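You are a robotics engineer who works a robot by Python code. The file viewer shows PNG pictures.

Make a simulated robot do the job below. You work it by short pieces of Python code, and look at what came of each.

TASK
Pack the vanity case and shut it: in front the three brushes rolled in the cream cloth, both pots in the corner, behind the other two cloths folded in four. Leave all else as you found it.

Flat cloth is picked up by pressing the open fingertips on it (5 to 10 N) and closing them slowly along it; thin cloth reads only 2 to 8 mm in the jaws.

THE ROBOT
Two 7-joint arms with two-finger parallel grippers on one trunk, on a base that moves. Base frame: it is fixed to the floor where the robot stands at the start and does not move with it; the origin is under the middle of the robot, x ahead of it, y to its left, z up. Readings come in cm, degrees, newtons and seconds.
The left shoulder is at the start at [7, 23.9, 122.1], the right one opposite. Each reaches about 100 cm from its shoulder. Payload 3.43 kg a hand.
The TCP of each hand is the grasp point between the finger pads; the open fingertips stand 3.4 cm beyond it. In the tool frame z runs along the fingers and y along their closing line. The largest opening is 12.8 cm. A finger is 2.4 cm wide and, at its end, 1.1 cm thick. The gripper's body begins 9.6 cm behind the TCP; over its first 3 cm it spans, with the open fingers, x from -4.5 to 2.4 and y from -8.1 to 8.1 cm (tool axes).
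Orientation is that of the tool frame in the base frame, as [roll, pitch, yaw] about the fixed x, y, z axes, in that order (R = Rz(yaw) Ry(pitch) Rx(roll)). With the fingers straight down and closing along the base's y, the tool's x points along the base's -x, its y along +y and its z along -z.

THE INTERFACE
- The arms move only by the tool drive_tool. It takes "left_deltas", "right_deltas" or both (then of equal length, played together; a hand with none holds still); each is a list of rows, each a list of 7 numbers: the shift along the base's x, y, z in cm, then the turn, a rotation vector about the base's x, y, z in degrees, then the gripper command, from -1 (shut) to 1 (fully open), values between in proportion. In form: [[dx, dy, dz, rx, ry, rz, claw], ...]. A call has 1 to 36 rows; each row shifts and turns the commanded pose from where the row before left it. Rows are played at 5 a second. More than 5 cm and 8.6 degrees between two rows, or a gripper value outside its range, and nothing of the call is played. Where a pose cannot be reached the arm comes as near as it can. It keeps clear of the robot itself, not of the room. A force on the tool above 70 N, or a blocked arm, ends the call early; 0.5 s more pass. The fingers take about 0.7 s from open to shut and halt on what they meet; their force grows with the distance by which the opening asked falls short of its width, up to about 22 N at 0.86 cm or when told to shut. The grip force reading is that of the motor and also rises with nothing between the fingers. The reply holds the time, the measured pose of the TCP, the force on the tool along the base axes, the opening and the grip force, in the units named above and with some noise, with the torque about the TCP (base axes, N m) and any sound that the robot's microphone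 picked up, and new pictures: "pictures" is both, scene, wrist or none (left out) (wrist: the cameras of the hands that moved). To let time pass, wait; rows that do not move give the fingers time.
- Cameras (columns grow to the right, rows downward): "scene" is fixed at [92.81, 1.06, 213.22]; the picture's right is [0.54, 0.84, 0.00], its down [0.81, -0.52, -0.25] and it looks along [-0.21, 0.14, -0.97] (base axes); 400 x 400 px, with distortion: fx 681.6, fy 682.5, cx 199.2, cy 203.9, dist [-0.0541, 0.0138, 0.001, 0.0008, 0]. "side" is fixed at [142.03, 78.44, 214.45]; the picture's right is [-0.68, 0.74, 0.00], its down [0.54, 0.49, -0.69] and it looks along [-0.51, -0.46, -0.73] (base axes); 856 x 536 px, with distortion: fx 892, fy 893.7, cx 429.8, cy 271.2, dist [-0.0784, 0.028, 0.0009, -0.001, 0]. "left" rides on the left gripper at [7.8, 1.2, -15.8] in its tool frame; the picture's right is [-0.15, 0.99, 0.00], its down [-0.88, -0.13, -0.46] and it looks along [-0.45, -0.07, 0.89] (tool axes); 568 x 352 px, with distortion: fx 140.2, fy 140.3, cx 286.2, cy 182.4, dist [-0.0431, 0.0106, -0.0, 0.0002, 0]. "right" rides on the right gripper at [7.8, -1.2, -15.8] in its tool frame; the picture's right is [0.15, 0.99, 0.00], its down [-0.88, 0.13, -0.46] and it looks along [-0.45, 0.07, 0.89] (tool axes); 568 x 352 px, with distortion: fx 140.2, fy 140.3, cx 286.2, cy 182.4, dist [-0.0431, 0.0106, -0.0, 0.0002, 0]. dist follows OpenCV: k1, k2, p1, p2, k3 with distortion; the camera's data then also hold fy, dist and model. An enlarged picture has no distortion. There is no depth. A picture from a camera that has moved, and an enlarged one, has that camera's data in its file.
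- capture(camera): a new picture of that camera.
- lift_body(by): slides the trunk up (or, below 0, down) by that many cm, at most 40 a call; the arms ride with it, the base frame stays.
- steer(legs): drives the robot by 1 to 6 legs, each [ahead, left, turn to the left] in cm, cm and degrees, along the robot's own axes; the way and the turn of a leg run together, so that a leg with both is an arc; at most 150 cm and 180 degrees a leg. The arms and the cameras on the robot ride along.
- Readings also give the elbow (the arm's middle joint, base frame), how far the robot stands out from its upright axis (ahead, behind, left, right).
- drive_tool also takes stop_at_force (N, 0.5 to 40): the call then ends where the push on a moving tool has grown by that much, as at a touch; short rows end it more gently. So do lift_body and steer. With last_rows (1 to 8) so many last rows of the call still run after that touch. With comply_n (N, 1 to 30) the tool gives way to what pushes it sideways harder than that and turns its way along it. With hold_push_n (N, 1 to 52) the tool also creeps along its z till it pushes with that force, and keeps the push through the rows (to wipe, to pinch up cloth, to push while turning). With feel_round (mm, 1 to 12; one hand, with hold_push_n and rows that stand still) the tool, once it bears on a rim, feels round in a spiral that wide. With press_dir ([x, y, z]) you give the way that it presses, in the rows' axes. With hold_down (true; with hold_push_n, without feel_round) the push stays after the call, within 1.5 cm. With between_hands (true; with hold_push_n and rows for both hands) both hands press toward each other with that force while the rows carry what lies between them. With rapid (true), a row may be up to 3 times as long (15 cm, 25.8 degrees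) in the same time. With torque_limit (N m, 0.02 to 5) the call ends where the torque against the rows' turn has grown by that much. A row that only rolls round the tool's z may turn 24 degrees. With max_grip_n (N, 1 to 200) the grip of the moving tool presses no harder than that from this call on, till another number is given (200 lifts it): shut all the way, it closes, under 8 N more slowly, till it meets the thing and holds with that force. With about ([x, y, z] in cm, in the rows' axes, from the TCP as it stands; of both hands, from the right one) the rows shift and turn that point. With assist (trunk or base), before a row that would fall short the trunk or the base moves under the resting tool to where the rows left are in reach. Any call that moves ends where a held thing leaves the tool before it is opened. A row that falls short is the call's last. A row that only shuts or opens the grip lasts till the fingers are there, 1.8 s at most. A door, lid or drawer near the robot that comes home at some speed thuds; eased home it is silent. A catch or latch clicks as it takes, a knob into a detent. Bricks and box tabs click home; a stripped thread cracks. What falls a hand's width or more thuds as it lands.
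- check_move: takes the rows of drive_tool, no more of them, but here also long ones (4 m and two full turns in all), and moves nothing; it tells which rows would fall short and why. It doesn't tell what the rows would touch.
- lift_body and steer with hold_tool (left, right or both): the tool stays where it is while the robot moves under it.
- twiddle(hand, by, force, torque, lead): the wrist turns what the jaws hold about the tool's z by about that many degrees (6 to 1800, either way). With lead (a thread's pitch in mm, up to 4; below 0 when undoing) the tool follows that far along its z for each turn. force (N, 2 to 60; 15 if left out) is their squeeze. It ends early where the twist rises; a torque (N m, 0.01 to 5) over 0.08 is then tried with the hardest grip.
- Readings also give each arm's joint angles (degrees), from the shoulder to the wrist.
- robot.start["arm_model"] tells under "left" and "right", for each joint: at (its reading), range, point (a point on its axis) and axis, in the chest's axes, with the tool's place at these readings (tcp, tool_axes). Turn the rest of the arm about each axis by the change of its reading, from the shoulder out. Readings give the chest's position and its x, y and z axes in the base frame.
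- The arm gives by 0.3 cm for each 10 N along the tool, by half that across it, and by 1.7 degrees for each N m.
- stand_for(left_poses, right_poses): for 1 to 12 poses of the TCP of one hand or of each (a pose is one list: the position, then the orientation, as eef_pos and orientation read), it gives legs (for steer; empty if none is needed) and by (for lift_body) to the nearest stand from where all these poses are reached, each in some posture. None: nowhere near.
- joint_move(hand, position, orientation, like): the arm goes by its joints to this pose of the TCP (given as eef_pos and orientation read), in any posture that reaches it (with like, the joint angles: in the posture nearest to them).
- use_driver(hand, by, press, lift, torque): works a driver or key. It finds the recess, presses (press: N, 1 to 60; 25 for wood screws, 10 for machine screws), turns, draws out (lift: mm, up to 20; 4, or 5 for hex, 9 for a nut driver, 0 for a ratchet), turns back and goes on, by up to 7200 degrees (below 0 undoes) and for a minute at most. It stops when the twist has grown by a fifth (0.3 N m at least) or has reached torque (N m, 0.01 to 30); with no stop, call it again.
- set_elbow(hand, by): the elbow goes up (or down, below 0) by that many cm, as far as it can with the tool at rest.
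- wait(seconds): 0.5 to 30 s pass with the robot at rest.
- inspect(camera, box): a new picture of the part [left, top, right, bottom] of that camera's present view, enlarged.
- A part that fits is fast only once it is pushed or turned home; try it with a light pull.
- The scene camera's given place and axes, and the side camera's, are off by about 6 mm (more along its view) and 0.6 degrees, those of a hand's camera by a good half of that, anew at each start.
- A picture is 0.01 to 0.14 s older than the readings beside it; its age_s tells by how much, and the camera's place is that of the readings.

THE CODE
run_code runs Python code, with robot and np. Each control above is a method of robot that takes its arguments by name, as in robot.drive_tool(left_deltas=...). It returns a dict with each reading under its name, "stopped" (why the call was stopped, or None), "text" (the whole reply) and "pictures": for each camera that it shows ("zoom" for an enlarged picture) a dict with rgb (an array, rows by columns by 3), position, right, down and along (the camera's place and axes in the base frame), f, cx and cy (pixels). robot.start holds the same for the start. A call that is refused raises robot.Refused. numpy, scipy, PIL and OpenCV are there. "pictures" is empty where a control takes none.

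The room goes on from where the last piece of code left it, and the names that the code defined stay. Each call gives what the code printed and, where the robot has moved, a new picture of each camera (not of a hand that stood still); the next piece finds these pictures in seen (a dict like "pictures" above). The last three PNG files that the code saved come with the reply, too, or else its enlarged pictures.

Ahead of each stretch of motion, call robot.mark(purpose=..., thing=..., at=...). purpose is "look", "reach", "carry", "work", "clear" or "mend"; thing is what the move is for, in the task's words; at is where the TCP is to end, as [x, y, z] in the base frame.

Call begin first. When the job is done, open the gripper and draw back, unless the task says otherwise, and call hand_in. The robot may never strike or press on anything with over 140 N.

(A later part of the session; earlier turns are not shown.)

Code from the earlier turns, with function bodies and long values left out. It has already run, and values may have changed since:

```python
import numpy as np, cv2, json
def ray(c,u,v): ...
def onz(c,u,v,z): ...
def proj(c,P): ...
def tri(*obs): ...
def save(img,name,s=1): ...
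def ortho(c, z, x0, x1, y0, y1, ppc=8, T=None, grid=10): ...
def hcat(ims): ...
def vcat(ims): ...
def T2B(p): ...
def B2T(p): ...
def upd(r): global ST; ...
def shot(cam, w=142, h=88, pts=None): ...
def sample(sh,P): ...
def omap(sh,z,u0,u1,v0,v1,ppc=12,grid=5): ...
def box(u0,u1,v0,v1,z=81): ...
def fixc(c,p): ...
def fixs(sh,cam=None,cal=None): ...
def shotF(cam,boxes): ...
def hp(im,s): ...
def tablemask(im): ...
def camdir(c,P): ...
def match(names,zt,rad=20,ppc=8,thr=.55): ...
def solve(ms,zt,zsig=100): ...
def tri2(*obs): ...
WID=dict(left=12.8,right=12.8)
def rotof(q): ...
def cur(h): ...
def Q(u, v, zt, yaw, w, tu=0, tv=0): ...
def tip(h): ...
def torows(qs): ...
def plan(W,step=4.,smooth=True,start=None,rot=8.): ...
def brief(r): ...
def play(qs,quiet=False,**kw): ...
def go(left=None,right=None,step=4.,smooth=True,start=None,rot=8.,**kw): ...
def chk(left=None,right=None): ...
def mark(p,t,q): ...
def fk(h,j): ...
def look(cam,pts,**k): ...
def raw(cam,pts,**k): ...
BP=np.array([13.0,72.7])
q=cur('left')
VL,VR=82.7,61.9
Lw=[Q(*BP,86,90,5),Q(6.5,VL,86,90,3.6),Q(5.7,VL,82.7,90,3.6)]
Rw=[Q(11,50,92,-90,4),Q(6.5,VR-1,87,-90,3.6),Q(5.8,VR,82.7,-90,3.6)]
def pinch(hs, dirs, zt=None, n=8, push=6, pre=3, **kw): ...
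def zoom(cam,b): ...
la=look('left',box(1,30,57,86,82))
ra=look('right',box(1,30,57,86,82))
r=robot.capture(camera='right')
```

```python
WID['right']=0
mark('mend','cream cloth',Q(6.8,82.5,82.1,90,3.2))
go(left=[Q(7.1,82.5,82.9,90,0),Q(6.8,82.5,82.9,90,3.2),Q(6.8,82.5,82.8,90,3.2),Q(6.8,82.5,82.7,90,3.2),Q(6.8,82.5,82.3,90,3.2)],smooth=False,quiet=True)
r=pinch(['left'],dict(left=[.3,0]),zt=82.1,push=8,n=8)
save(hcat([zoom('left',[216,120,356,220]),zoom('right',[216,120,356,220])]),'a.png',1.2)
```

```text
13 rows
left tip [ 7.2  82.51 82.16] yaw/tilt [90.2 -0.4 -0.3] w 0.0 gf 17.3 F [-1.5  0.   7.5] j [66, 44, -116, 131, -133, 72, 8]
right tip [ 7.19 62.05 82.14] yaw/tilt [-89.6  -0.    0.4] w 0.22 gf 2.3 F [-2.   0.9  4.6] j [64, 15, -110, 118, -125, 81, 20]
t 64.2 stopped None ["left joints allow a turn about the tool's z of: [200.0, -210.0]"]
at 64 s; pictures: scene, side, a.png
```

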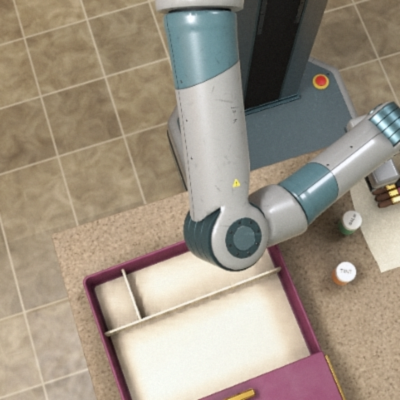

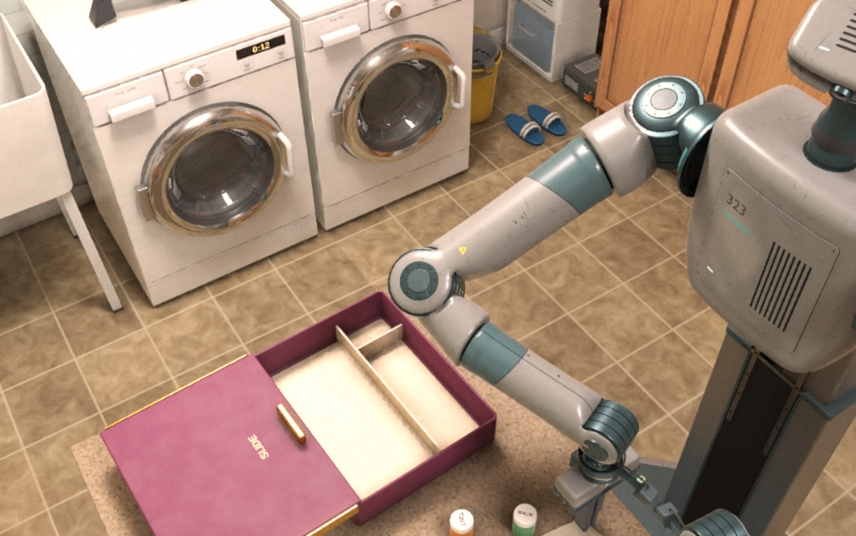

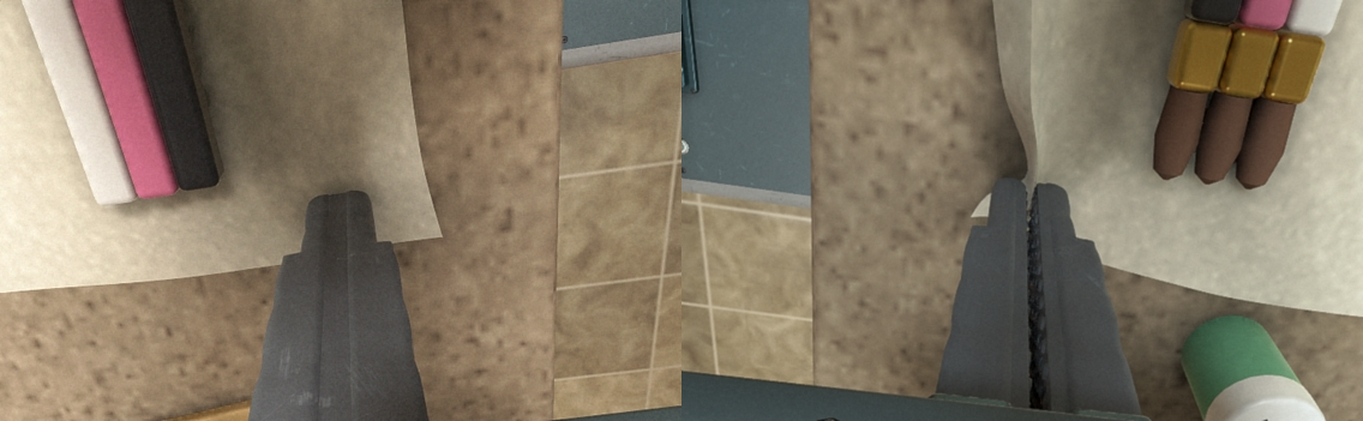

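```python
la=look('left',box(1,14,70,86,82));im0=omap(la,82.1,0,14,70,88,36,1)
c0=(7.3,81.9)
mark('mend','cream cloth',Q(*c0,82.1,90,4.2))
go(left=[Q(7.2,82.4,82.9,90,0),Q(*c0,82.9,90,4.2),Q(*c0,82.8,90,4.2),Q(*c0,82.7,90,4.2),Q(*c0,82.3,90,4.2)],smooth=False,quiet=True)
q=Q(*c0,82.1,90,4.2);A=[cur('left')]+[q.copy() for i in range(4)]
for w in np.linspace(3.85,2.1,6):
    a=q.copy();a[6]=w;A.append(a)
play(dict(left=np.array(A)),hold_push_n=8,hold_down=True)
la=look('left',box(1,14,70,86,82));save(hcat([im0,omap(la,82.1,0,14,70,88,36,1)]),'a.png');save(zoom('left',[236,130,336,200]),'b.png',1.5)
```

```text
10 rows
left tip [ 7.38 81.85 82.17] yaw/tilt [89.8 -0.3  0. ] w 2.11 gf 1.1 F [3.1 1.8 5.5] j [66, 43, -115, 130, -132, 72, 7]
right tip [ 7.2  62.04 82.14] yaw/tilt [-89.4   0.2   0.2] w 0.22 gf 2.2 F [-3.7 -0.9  5.2] j [64, 15, -110, 119, -126, 81, 21]
t 68.2 stopped None ["left joints allow a turn about the tool's z of: [200.0, -210.0]"]
at 68 s; pictures: scene, left, side, a.png, b.png
```

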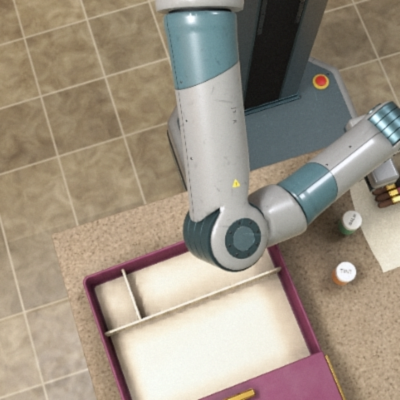

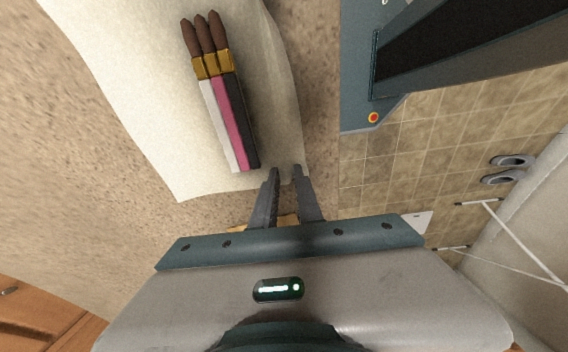

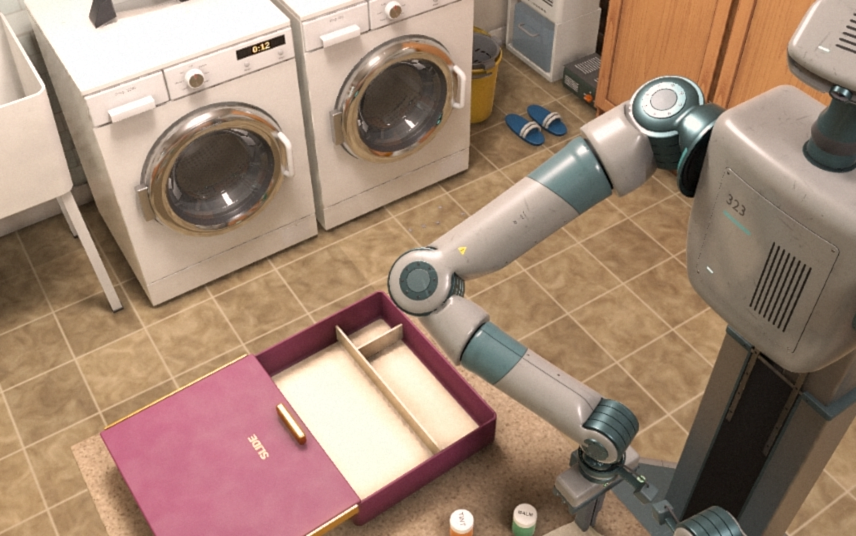

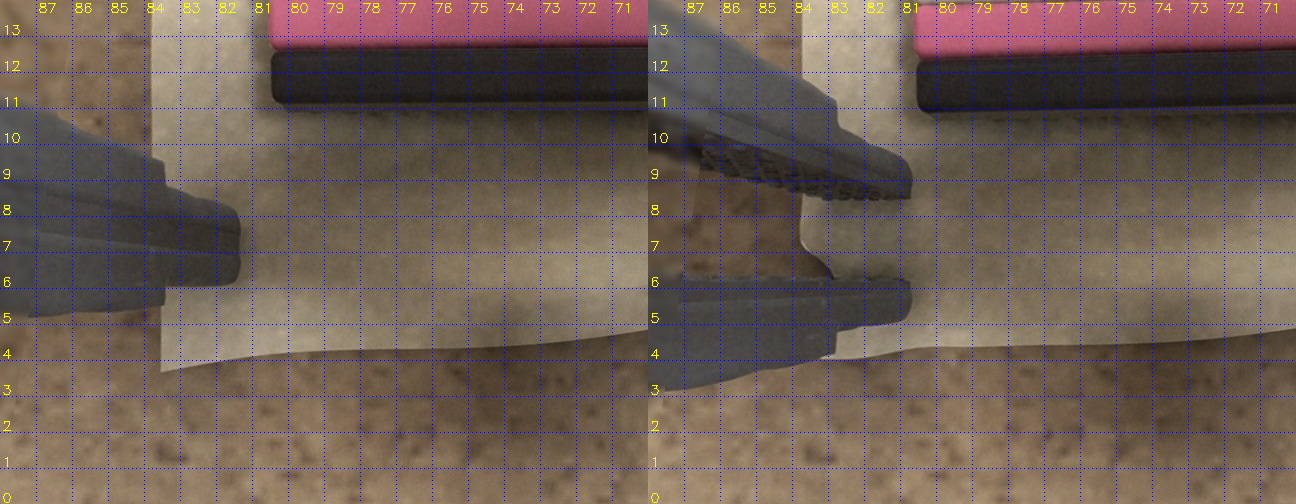

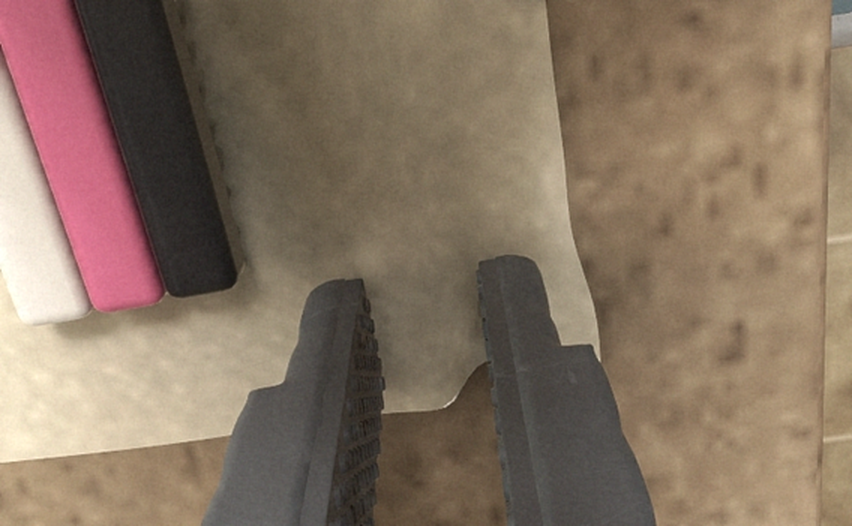

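```python
q=cur('left');A=[q.copy(),q.copy()]
for w in [1.75,1.4,1.05,.7,.35,0,0]:
    a=q.copy();a[6]=w;A.append(a)
play(dict(left=np.array(A)),hold_push_n=9)
la=look('left',box(1,14,70,86,82));save(hcat([omap(la,82.1,0,14,70,88,36,1),zoom('left',[236,130,336,200])]),'a.png')
```

```text
8 rows
left tip [ 7.4  81.83 82.18] yaw/tilt [89.9 -0.3 -0.1] w 0.81 gf 20.0 F [2.7 0.5 7.9] j [66, 43, -115, 130, -132, 73, 7]
right tip [ 7.2  62.04 82.14] yaw/tilt [-89.4   0.3   0.2] w 0.22 gf 2.8 F [-3.   0.1  4.9] j [64, 15, -110, 119, -126, 81, 21]
t 70.2 stopped None ["left joints allow a turn about the tool's z of: [200.0, -210.0]"]
at 70 s; pictures: scene, left, side, a.png
```

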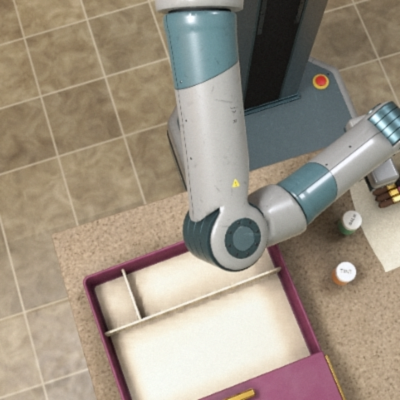

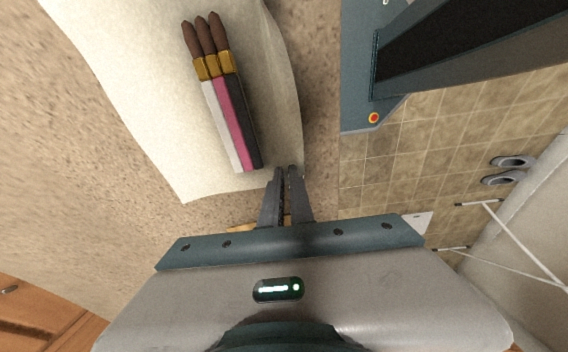

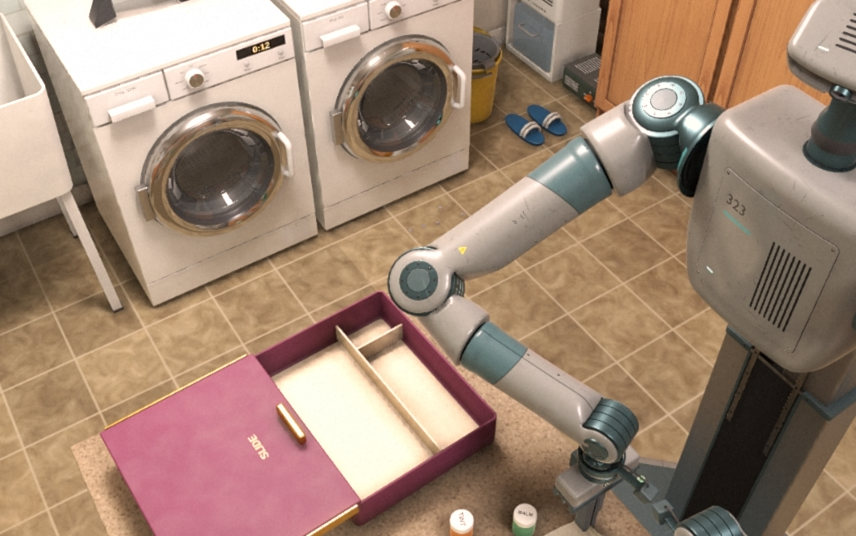

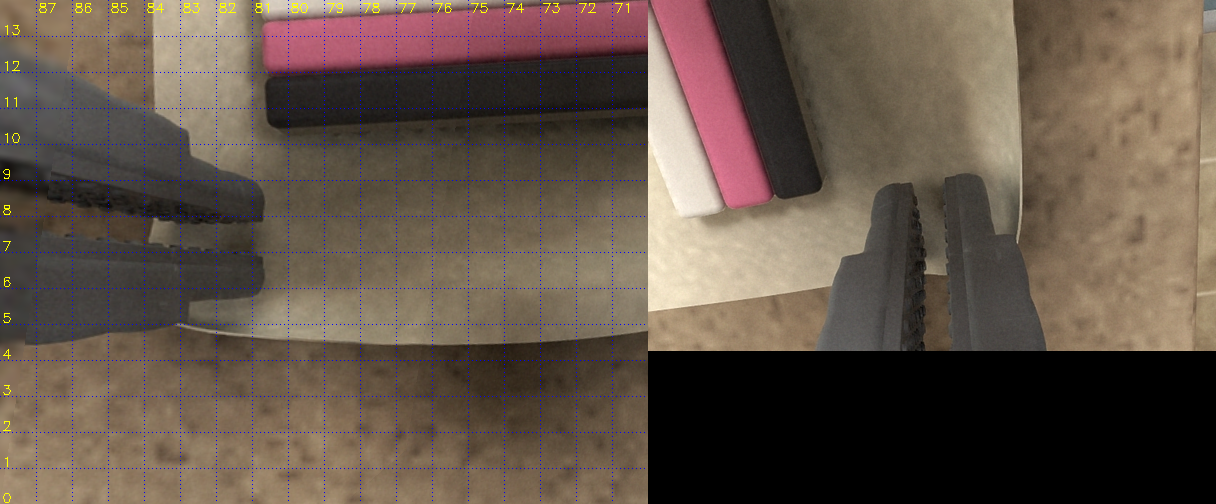

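```python
VL,VR=81.9,62.05
mark('work','cream cloth',Q(12.3,VL,84.5,90,0,0,40))
go(left=[Q(8.2,VL,84.2,90,0,0,6),Q(10.2,VL,85.1,90,0,0,22),Q(12.4,VL,84.6,90,0,0,40)],right=[Q(8.2,VR,84.4,-90,0,0,6),Q(10.4,VR,85.3,-90,0,0,22),Q(12.8,VR,84.6,-90,0,0,40)],step=1.2,rot=5)
la=look('left',box(1,30,57,86,82));ra=look('right',box(1,30,57,86,82));save(hcat([omap(la,83.5,0,31,56,88,22,2),omap(ra,83.5,0,31,56,88,22,2)]),'a.png')
```

```text
13 rows
left tip [12.28 81.93 84.3 ] yaw/tilt [89.7  0.7 40.1] w 0.22 gf 7.1 F [-0.8 -0.4 -0.3] j [70, 32, -109, 90, -74, 83, -36]
right tip [13.03 61.97 84.4 ] yaw/tilt [-90.3  -0.2  39.7] w 0.22 gf 2.4 F [0.5 0.  0.9] j [63, 12, -98, 78, -77, 88, -25]
t 73.4 stopped None ["left joints allow a turn about the tool's z of: [130.0, -220.0]", "right joints allow a turn about the tool's z of: [220.0, -140.0]"]
at 73 s; pictures: scene, right, left, side, a.png
```

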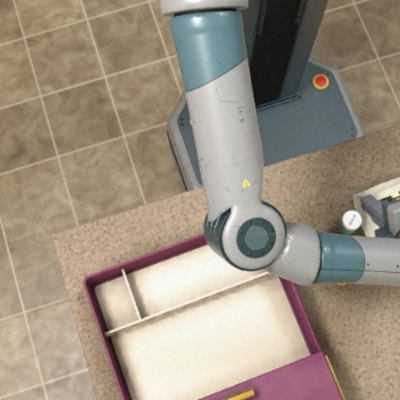

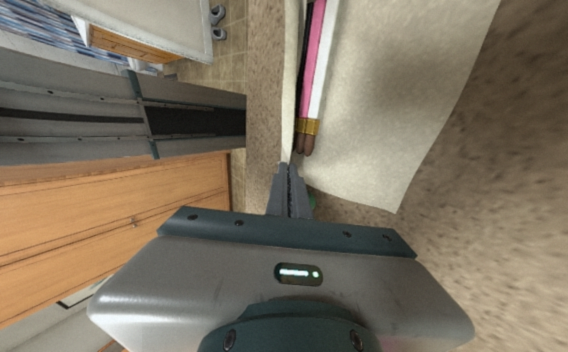

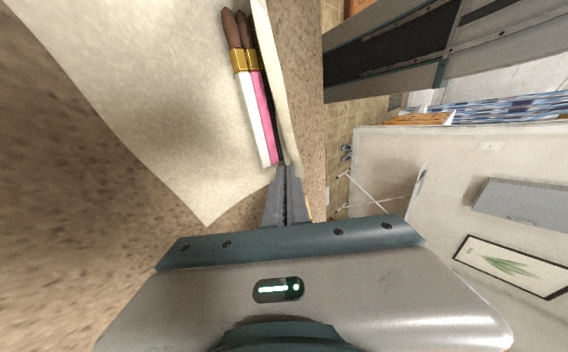

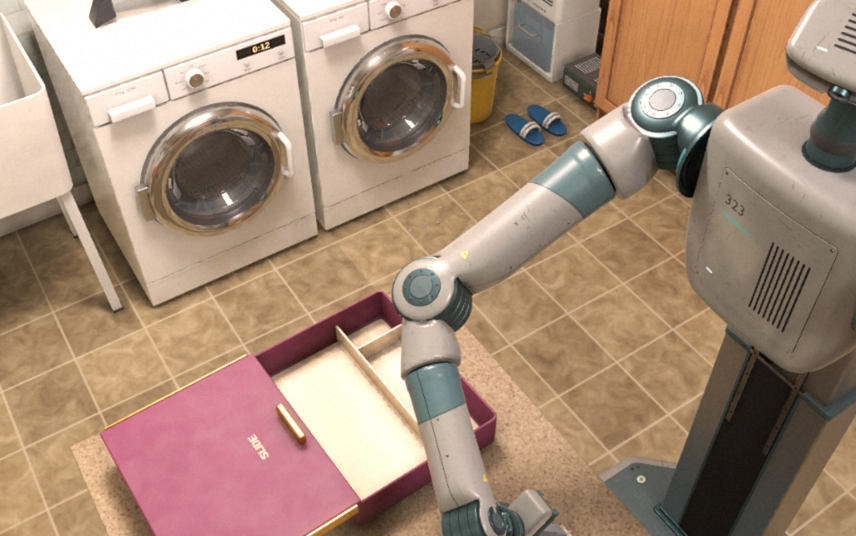

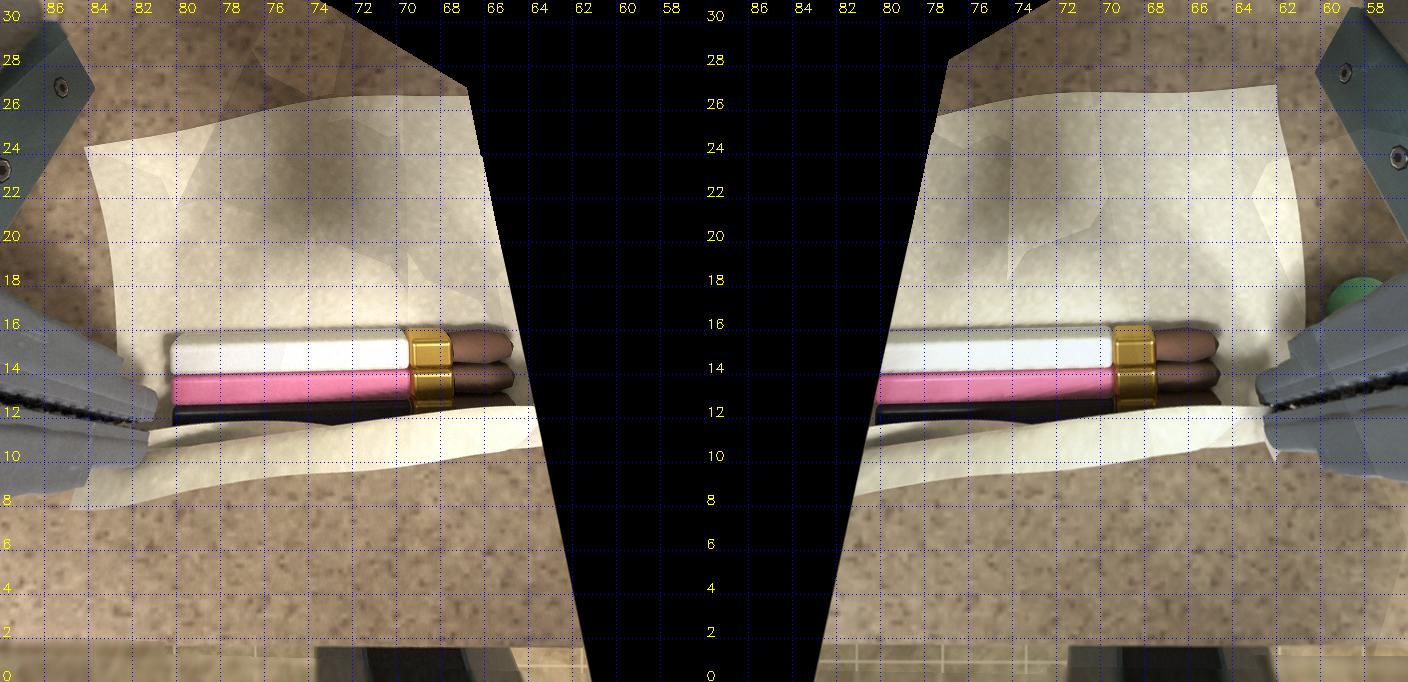

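```python
mark('mend','cream cloth',Q(10,82,90,90,8))
go(left=[Q(12.0,VL,84.9,90,1.5,0,40),Q(11.6,VL,85.6,90,3,0,36),Q(11,VL,90,90,8,0,0)],step=[.5,.7,2],rot=7)
la=look('left',box(1,30,57,86,82));ra=look('right',box(1,30,57,86,82));save(hcat([omap(la,83.5,0,31,56,88,22,2),omap(ra,83.5,0,31,56,88,22,2)]),'a.png')
```

```text
12 rows
left tip [11.08 81.95 89.98] yaw/tilt [89.7 -0.1  0.1] w 7.84 gf 0.1 F [ 0.  -0.2 -0.5] j [77, 44, -112, 134, -119, 75, 4]
right tip [13.02 61.99 84.41] yaw/tilt [-90.2  -0.5  39.7] w 0.22 gf 2.1 F [ 0.5 -0.6  1.4] j [64, 12, -98, 78, -77, 88, -25]
t 76.2 stopped None ["left joints allow a turn about the tool's z of: [190.0, -180.0]"]
at 76 s; pictures: scene, left, side, a.png
```

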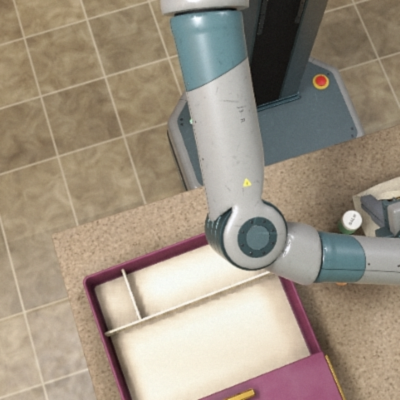

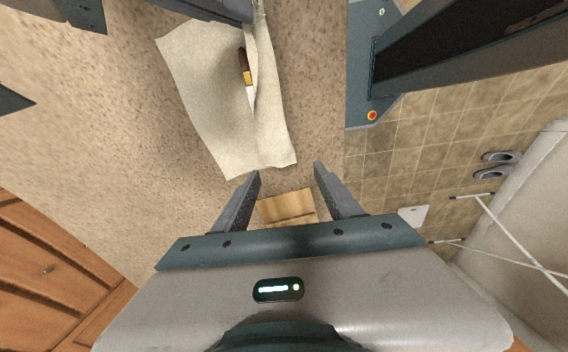

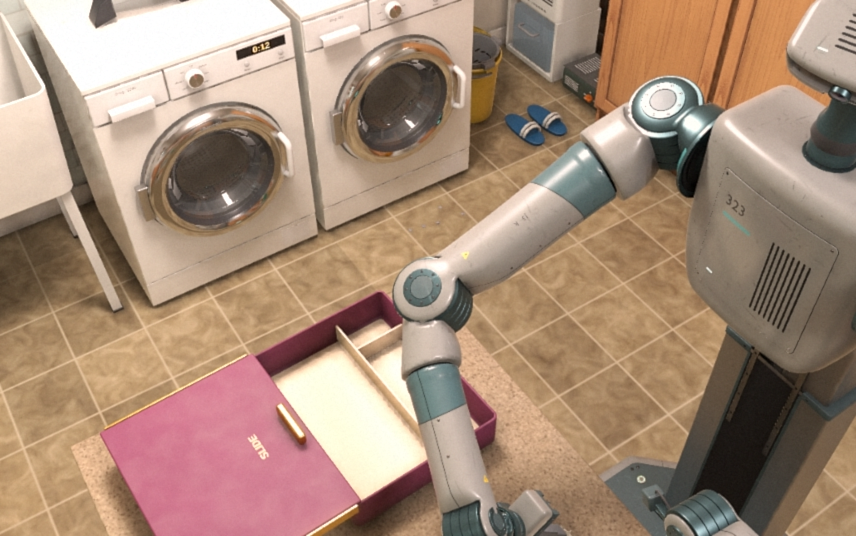

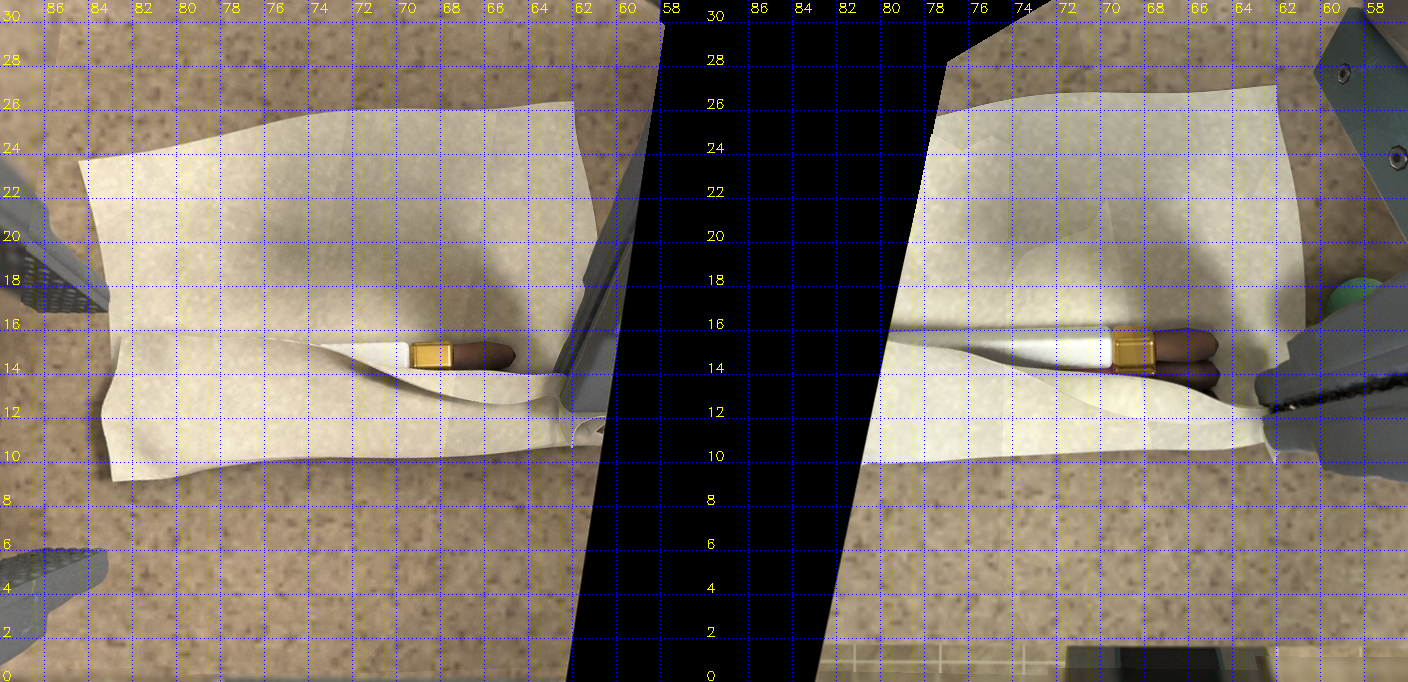

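```python
mark('clear','cream cloth',Q(22,62.5,88,-90,5))
l=cur('left')
go(right=[Q(13.6,VR,84.5,-90,0,0,44),Q(13.5,VR,85,-90,1.6,0,44),Q(14,VR,85.8,-90,3,0,40),Q(22,62.5,88.5,-90,5,0,0)],left=[l,l,l+[1,0,0,0,0,0,0],Q(21,82.5,88.5,90,5)],step=[.8,.5,.6,2],rot=7)
la=look('left',box(1,30,57,86,82));ra=look('right',box(1,30,57,86,82));save(hcat([omap(la,82.15,5,31,56,88,22,2),omap(ra,82.15,5,31,56,88,22,2)]),'a.png')
```

```text
13 rows
left tip [20.98 82.57 88.52] yaw/tilt [89.9  0.2  0.1] w 5.12 gf 0.1 F [ 0.6 -0.4  0.4] j [79, 42, -110, 117, -111, 70, -10]
right tip [21.99 62.57 88.49] yaw/tilt [-90.2  -0.1   0.2] w 4.99 gf 0.2 F [-0.3 -0.4  0.6] j [75, 16, -103, 103, -109, 77, 2]
t 79.3 stopped None ["left joints allow a turn about the tool's z of: [170.0, -190.0]", "right joints allow a turn about the tool's z of: [190.0, -180.0]"]
at 79 s; pictures: scene, right, left, side, a.png
```

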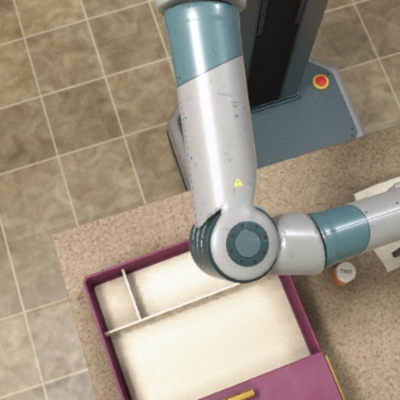

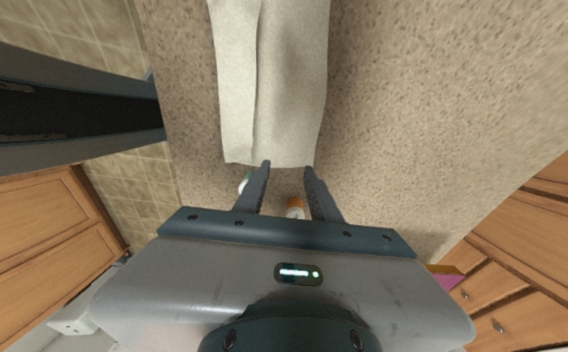

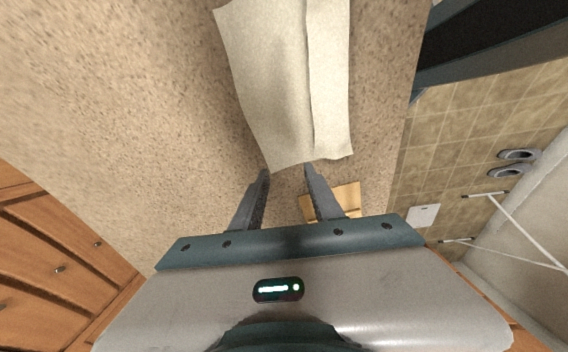

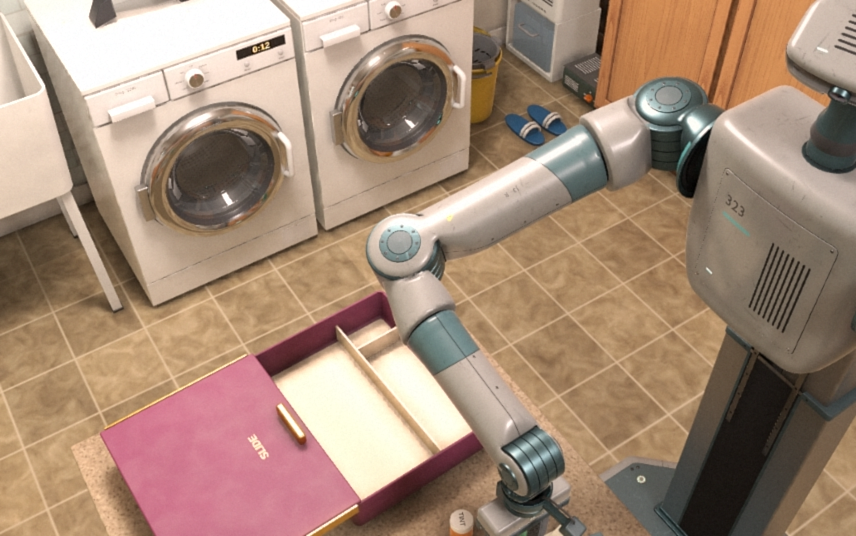

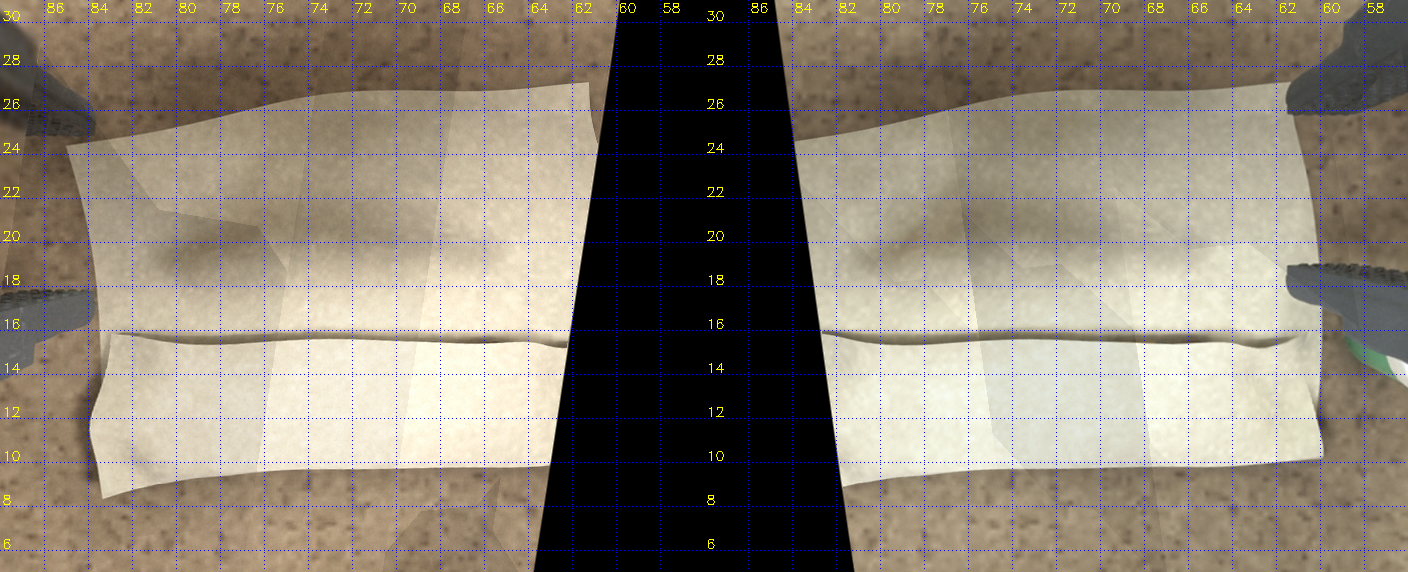

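```python
cl,cr=(21.8,82.4),(24.0,62.5)
mark('reach','cream cloth',Q(*cr,82.1,-90,4.2))
go(left=[Q(*cl,85,90,4.2),Q(*cl,82.4,90,4.2)],right=[Q(*cr,85,-90,4.2),Q(*cr,82.4,-90,4.2)],step=[2.5,1.4],quiet=True)
def pinch2(qd,push=9,dw=.35,pre=4,**kw):
    n=int(np.ceil(max(q[6] for q in qd.values())/dw-1e-6));qs={}
    for h,q in qd.items():
        A=[cur(h)]+[q.copy() for i in range(pre)]
        for i in range(1,n+1):
            a=q.copy();a[6]=max(0,q[6]-dw*i);A.append(a)
        qs[h]=np.array(A+[a.copy()])
    return play(qs,hold_push_n=push,**kw)
mark('work','cream cloth',Q(10.5,62.5,84,-90,0))
pinch2(dict(left=Q(*cl,82.1,90,4.2),right=Q(*cr,82.1,-90,4.2)))
save(hcat([zoom('left',[216,120,356,220]),zoom('right',[216,120,356,220])]),'b.png',1.2)
la=look('left',box(1,30,57,86,82));ra=look('right',box(1,30,57,86,82));save(hcat([omap(la,82.15,5,31,56,88,22,2),omap(ra,82.15,5,31,56,88,22,2)]),'a.png')
```

```text
17 rows
left tip [21.87 82.37 82.16] yaw/tilt [90.2 -0.2 -0.1] w 0.22 gf 9.6 F [-2.1 -0.4  9.4] j [73, 39, -112, 109, -115, 65, -12]
right tip [23.96 62.58 82.13] yaw/tilt [-89.6  -0.1  -0. ] w 0.25 gf 4.9 F [-0.4 -1.4  9.2] j [70, 14, -105, 94, -112, 72, -4]
t 91.1 stopped None ["left joints allow a turn about the tool's z of: [170.0, -230.0]", "right joints allow a turn about the tool's z of: [220.0, -170.0]"]
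at 91 s; pictures: scene, right, left, side, b.png, a.png
```

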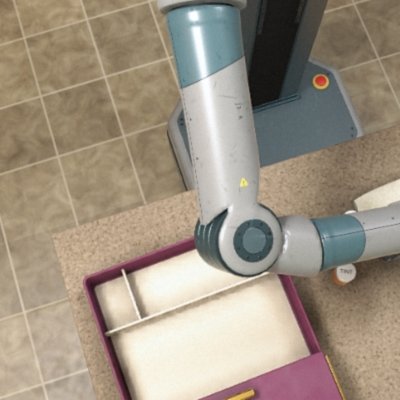

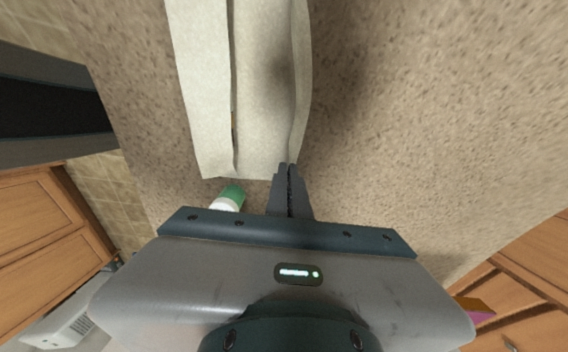

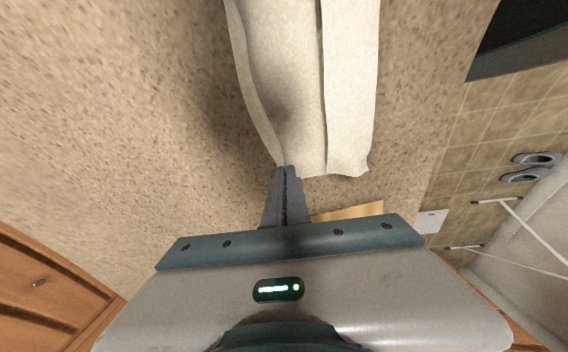

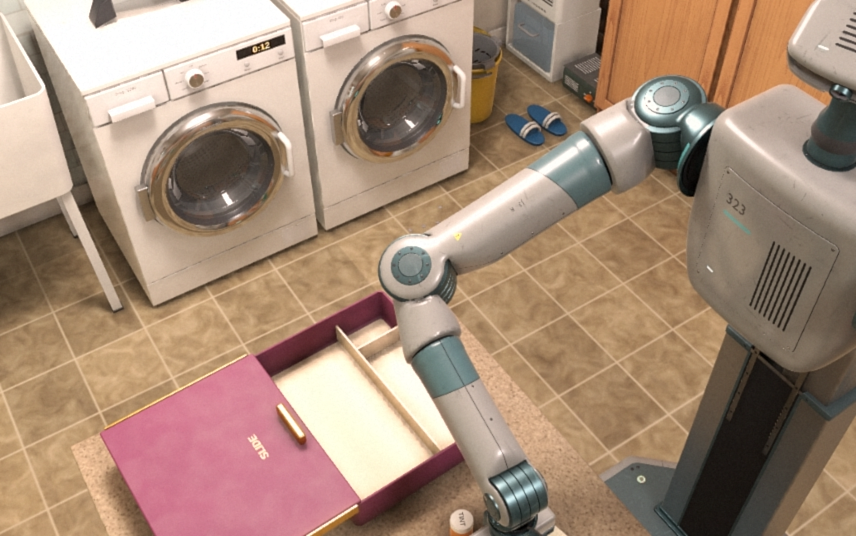

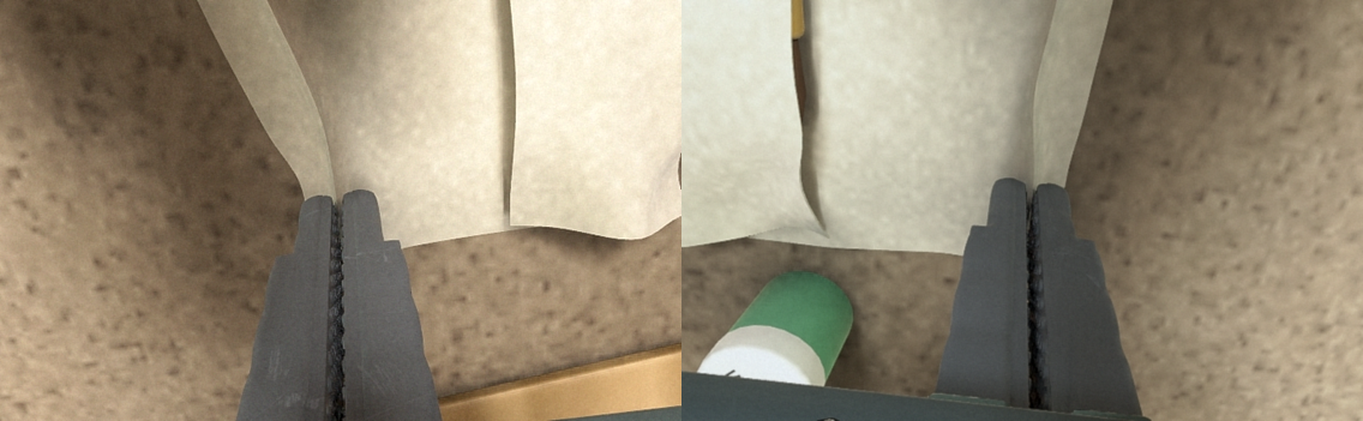

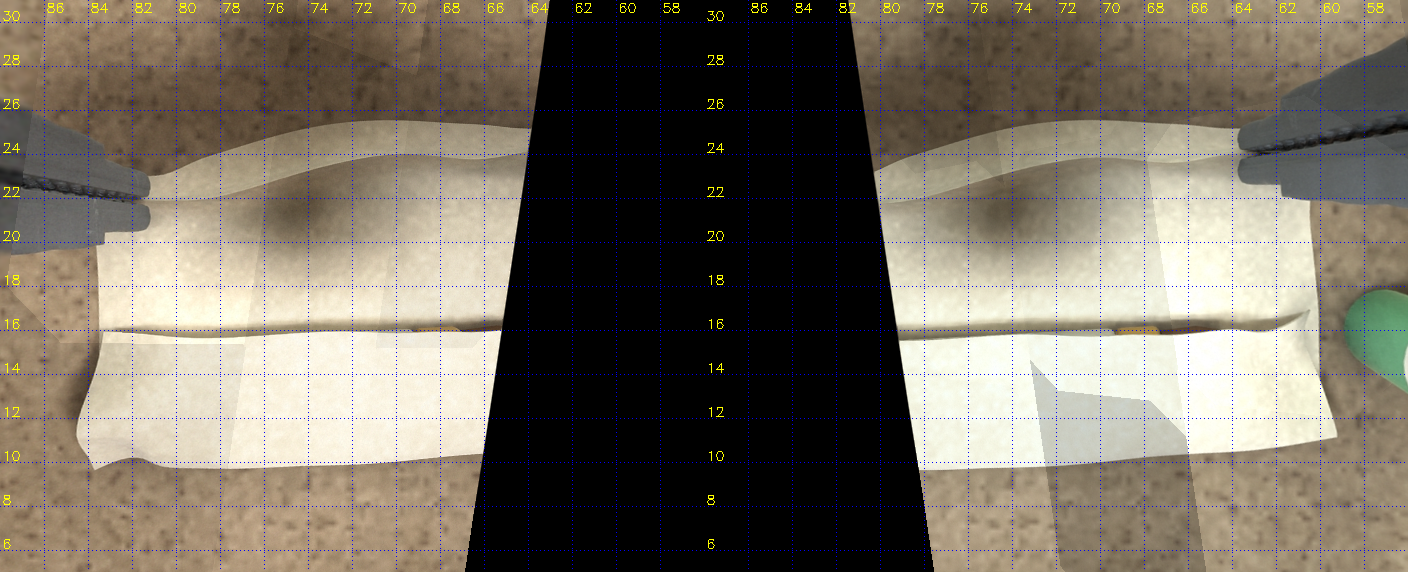

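```python
VL,VR=82.6,62.3
Lw=[Q(20.4,VL,85.9,90,0,0,-3),Q(16.8,VL,88,90,0,0,-12),Q(13.2,VL,87.2,90,0,0,-22),Q(11.0,VL,84.6,90,0,0,-32)]
Rw=[Q(21.9,VR,87,-90,0,0,-3),Q(17.2,VR,89.5,-90,0,0,-12),Q(12.4,VR,88.4,-90,0,0,-22),Q(10.0,VR,84.6,-90,0,0,-32)]
r=chk(left=Lw,right=Rw)
if 'every row' in r['text']:
    go(left=Lw,right=Rw,step=1.6,rot=5)
    la=look('left',box(1,30,57,86,82));ra=look('right',box(1,30,57,86,82));save(hcat([omap(la,83.6,0,26,56,88,22,2),omap(ra,83.6,0,26,56,88,22,2)]),'a.png')
```

```text
left hand would fall short: row 4 (row 4: joint 5 at its end (1 is at the shoulder); short by 2.5 cm and 6.0 degrees; another posture of the arm reaches the last pose; with assist the robot looks for a place from which the rows are in reach)
at 91 s; pictures: scene, side
```

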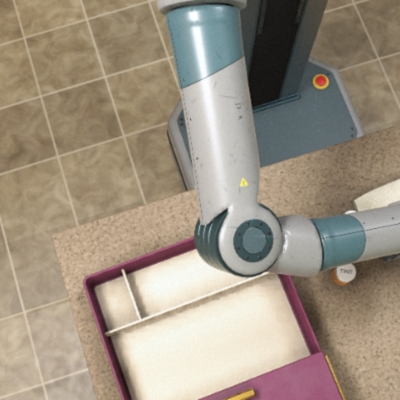

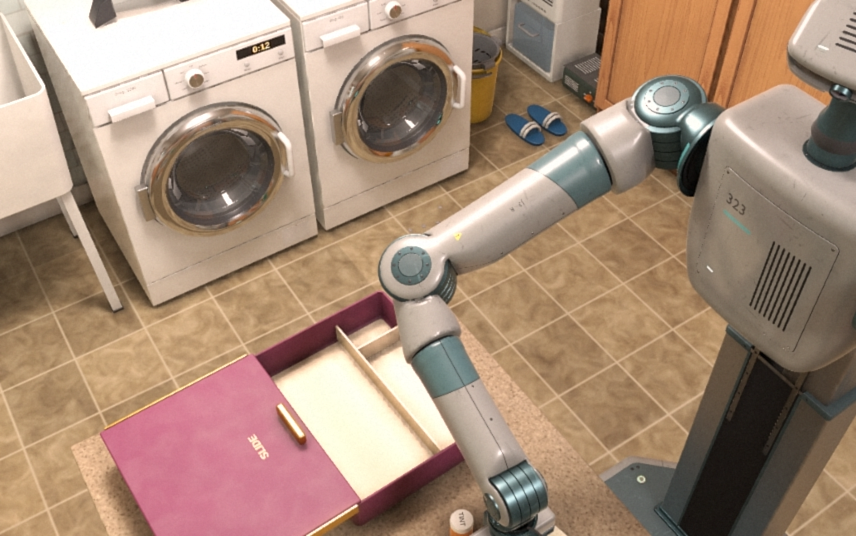

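```python
Lw=[Q(20.4,VL,85.9,90,0,0,-2),Q(16.8,VL,88,90,0,0,-8),Q(13.2,VL,87.2,90,0,0,-15),Q(10.8,VL,84.6,90,0,0,-22)]
Rw=[Q(21.9,VR,87,-90,0,0,-2),Q(17.2,VR,89.5,-90,0,0,-8),Q(12.4,VR,88.4,-90,0,0,-15),Q(9.8,VR,84.6,-90,0,0,-22)]
r=chk(left=Lw,right=Rw)
if 'every row' in r['text']:
    go(left=Lw,right=Rw,step=1.6,rot=5)
    la=look('left',box(1,30,57,86,82));ra=look('right',box(1,30,57,86,82));save(hcat([omap(la,83.6,0,26,56,88,22,2),omap(ra,83.6,0,26,56,88,22,2)]),'a.png')
```

```text
every row is in reach
18 rows
left tip [10.74 82.63 84.31] yaw/tilt [ 89.7   0.2 -21.9] w 0.22 gf 9.0 F [ 0.  -2.6 -0.6] j [61, 44, -118, 139, -162, 85, 18]
right tip [ 9.79 62.28 84.26] yaw/tilt [-90.2   0.2 -22.1] w 0.22 gf 4.0 F [-0.6  1.3  0.4] j [64, 10, -118, 127, -148, 95, 37]
t 95.3 stopped None ["left joints allow a turn about the tool's z of: [210.0, -180.0]", "right joints allow a turn about the tool's z of: [160.0, -240.0]"]
at 95 s; pictures: scene, right, left, side, a.png
```

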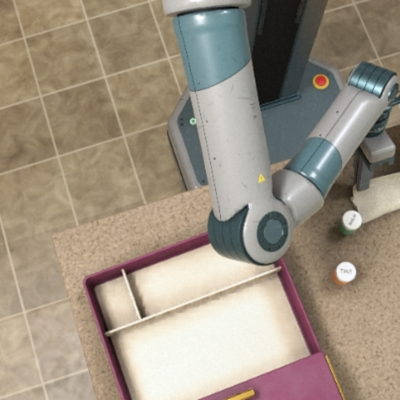

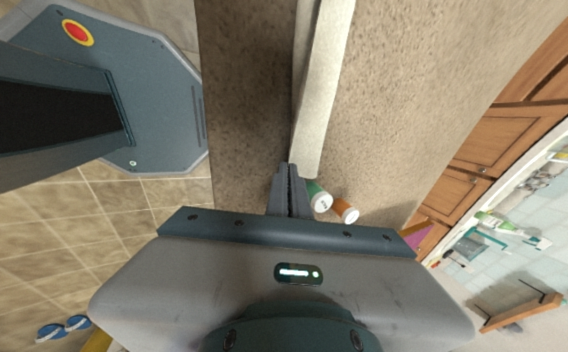

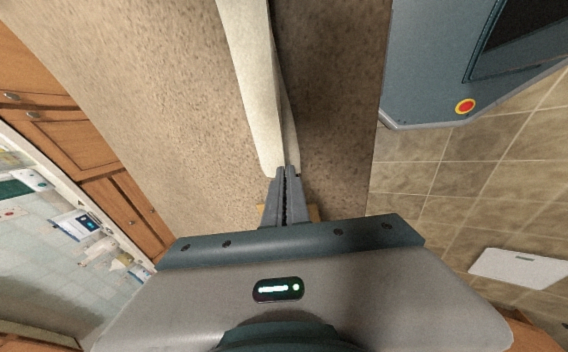

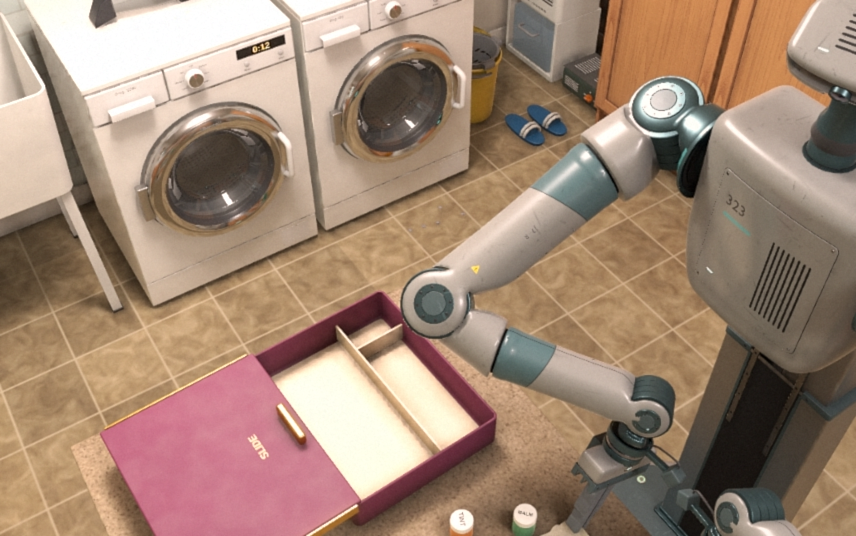

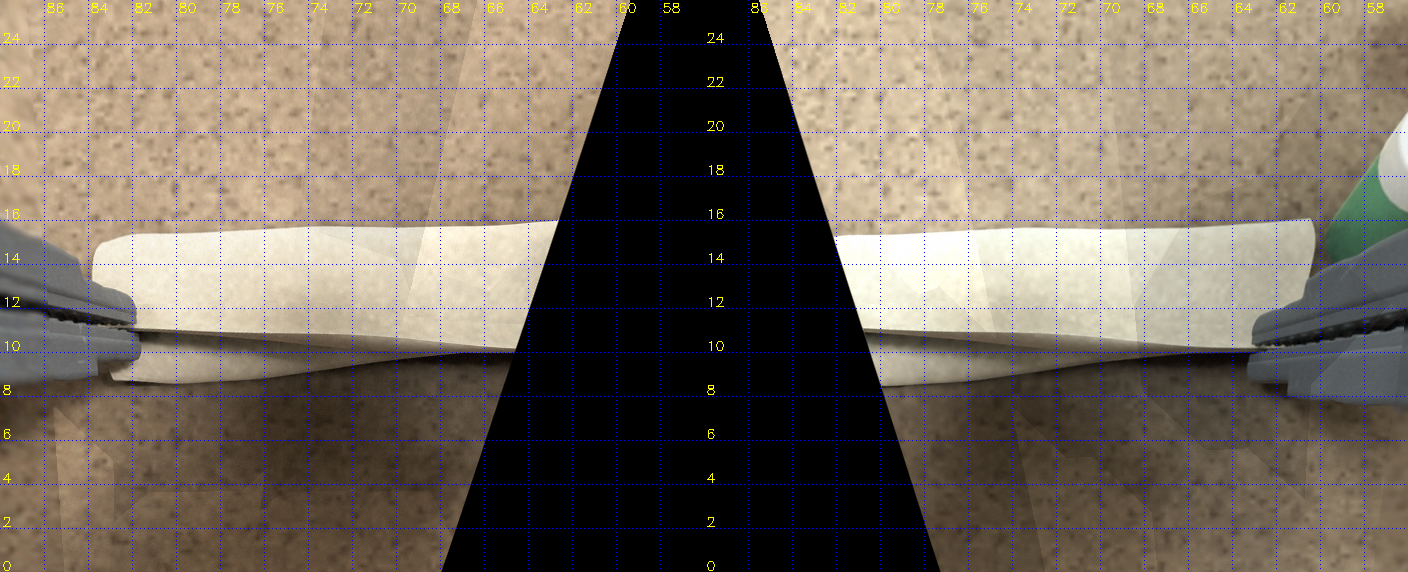

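```python
Lw=[Q(9.7,VL,84.3,90,0,0,-18),Q(9.5,VL,84.6,90,1.6,0,-17),Q(9.2,VL,85.2,90,3,0,-14),Q(10,VL+2,90,90,6,0,0)]
Rw=[Q(8.8,VR,84.3,-90,0,0,-22),Q(8.6,VR,84.6,-90,1.6,0,-22),Q(8.3,VR,85.2,-90,3,0,-20),Q(10,VR,90,-90,8,0,0)]
r=chk(left=Lw,right=Rw)
mark('clear','cream cloth',Rw[-1])
if 'every row' in r['text']:
    go(left=Lw,right=Rw,step=[.6,.4,.5,2],rot=6)
    la=look('left',box(1,30,57,86,82));ra=look('right',box(1,30,57,86,82));save(hcat([omap(la,83,0,22,56,88,22,2),omap(ra,83,0,22,56,88,22,2)]),'a.png')
    save(hcat([zoom('side',[540,480,660,536]),zoom('scene',[330,160,400,240])]),'b.png')
```

```text
every row is in reach
11 rows
left tip [10.01 84.66 89.98] yaw/tilt [90.   0.  -0.2] w 5.83 gf 0.1 F [-0.3 -0.4 -0.4] j [76, 49, -113, 136, -121, 75, 3]
right tip [ 9.98 62.28 90.05] yaw/tilt [-89.9  -0.2  -0.1] w 7.97 gf 0.1 F [-0.6  0.   0.2] j [72, 15, -104, 123, -116, 84, 21]
t 97.9 stopped None ["left joints allow a turn about the tool's z of: [190.0, -180.0]", "right joints allow a turn about the tool's z of: [170.0, -220.0]"]
at 98 s; pictures: scene, right, left, side, a.png, b.png
```

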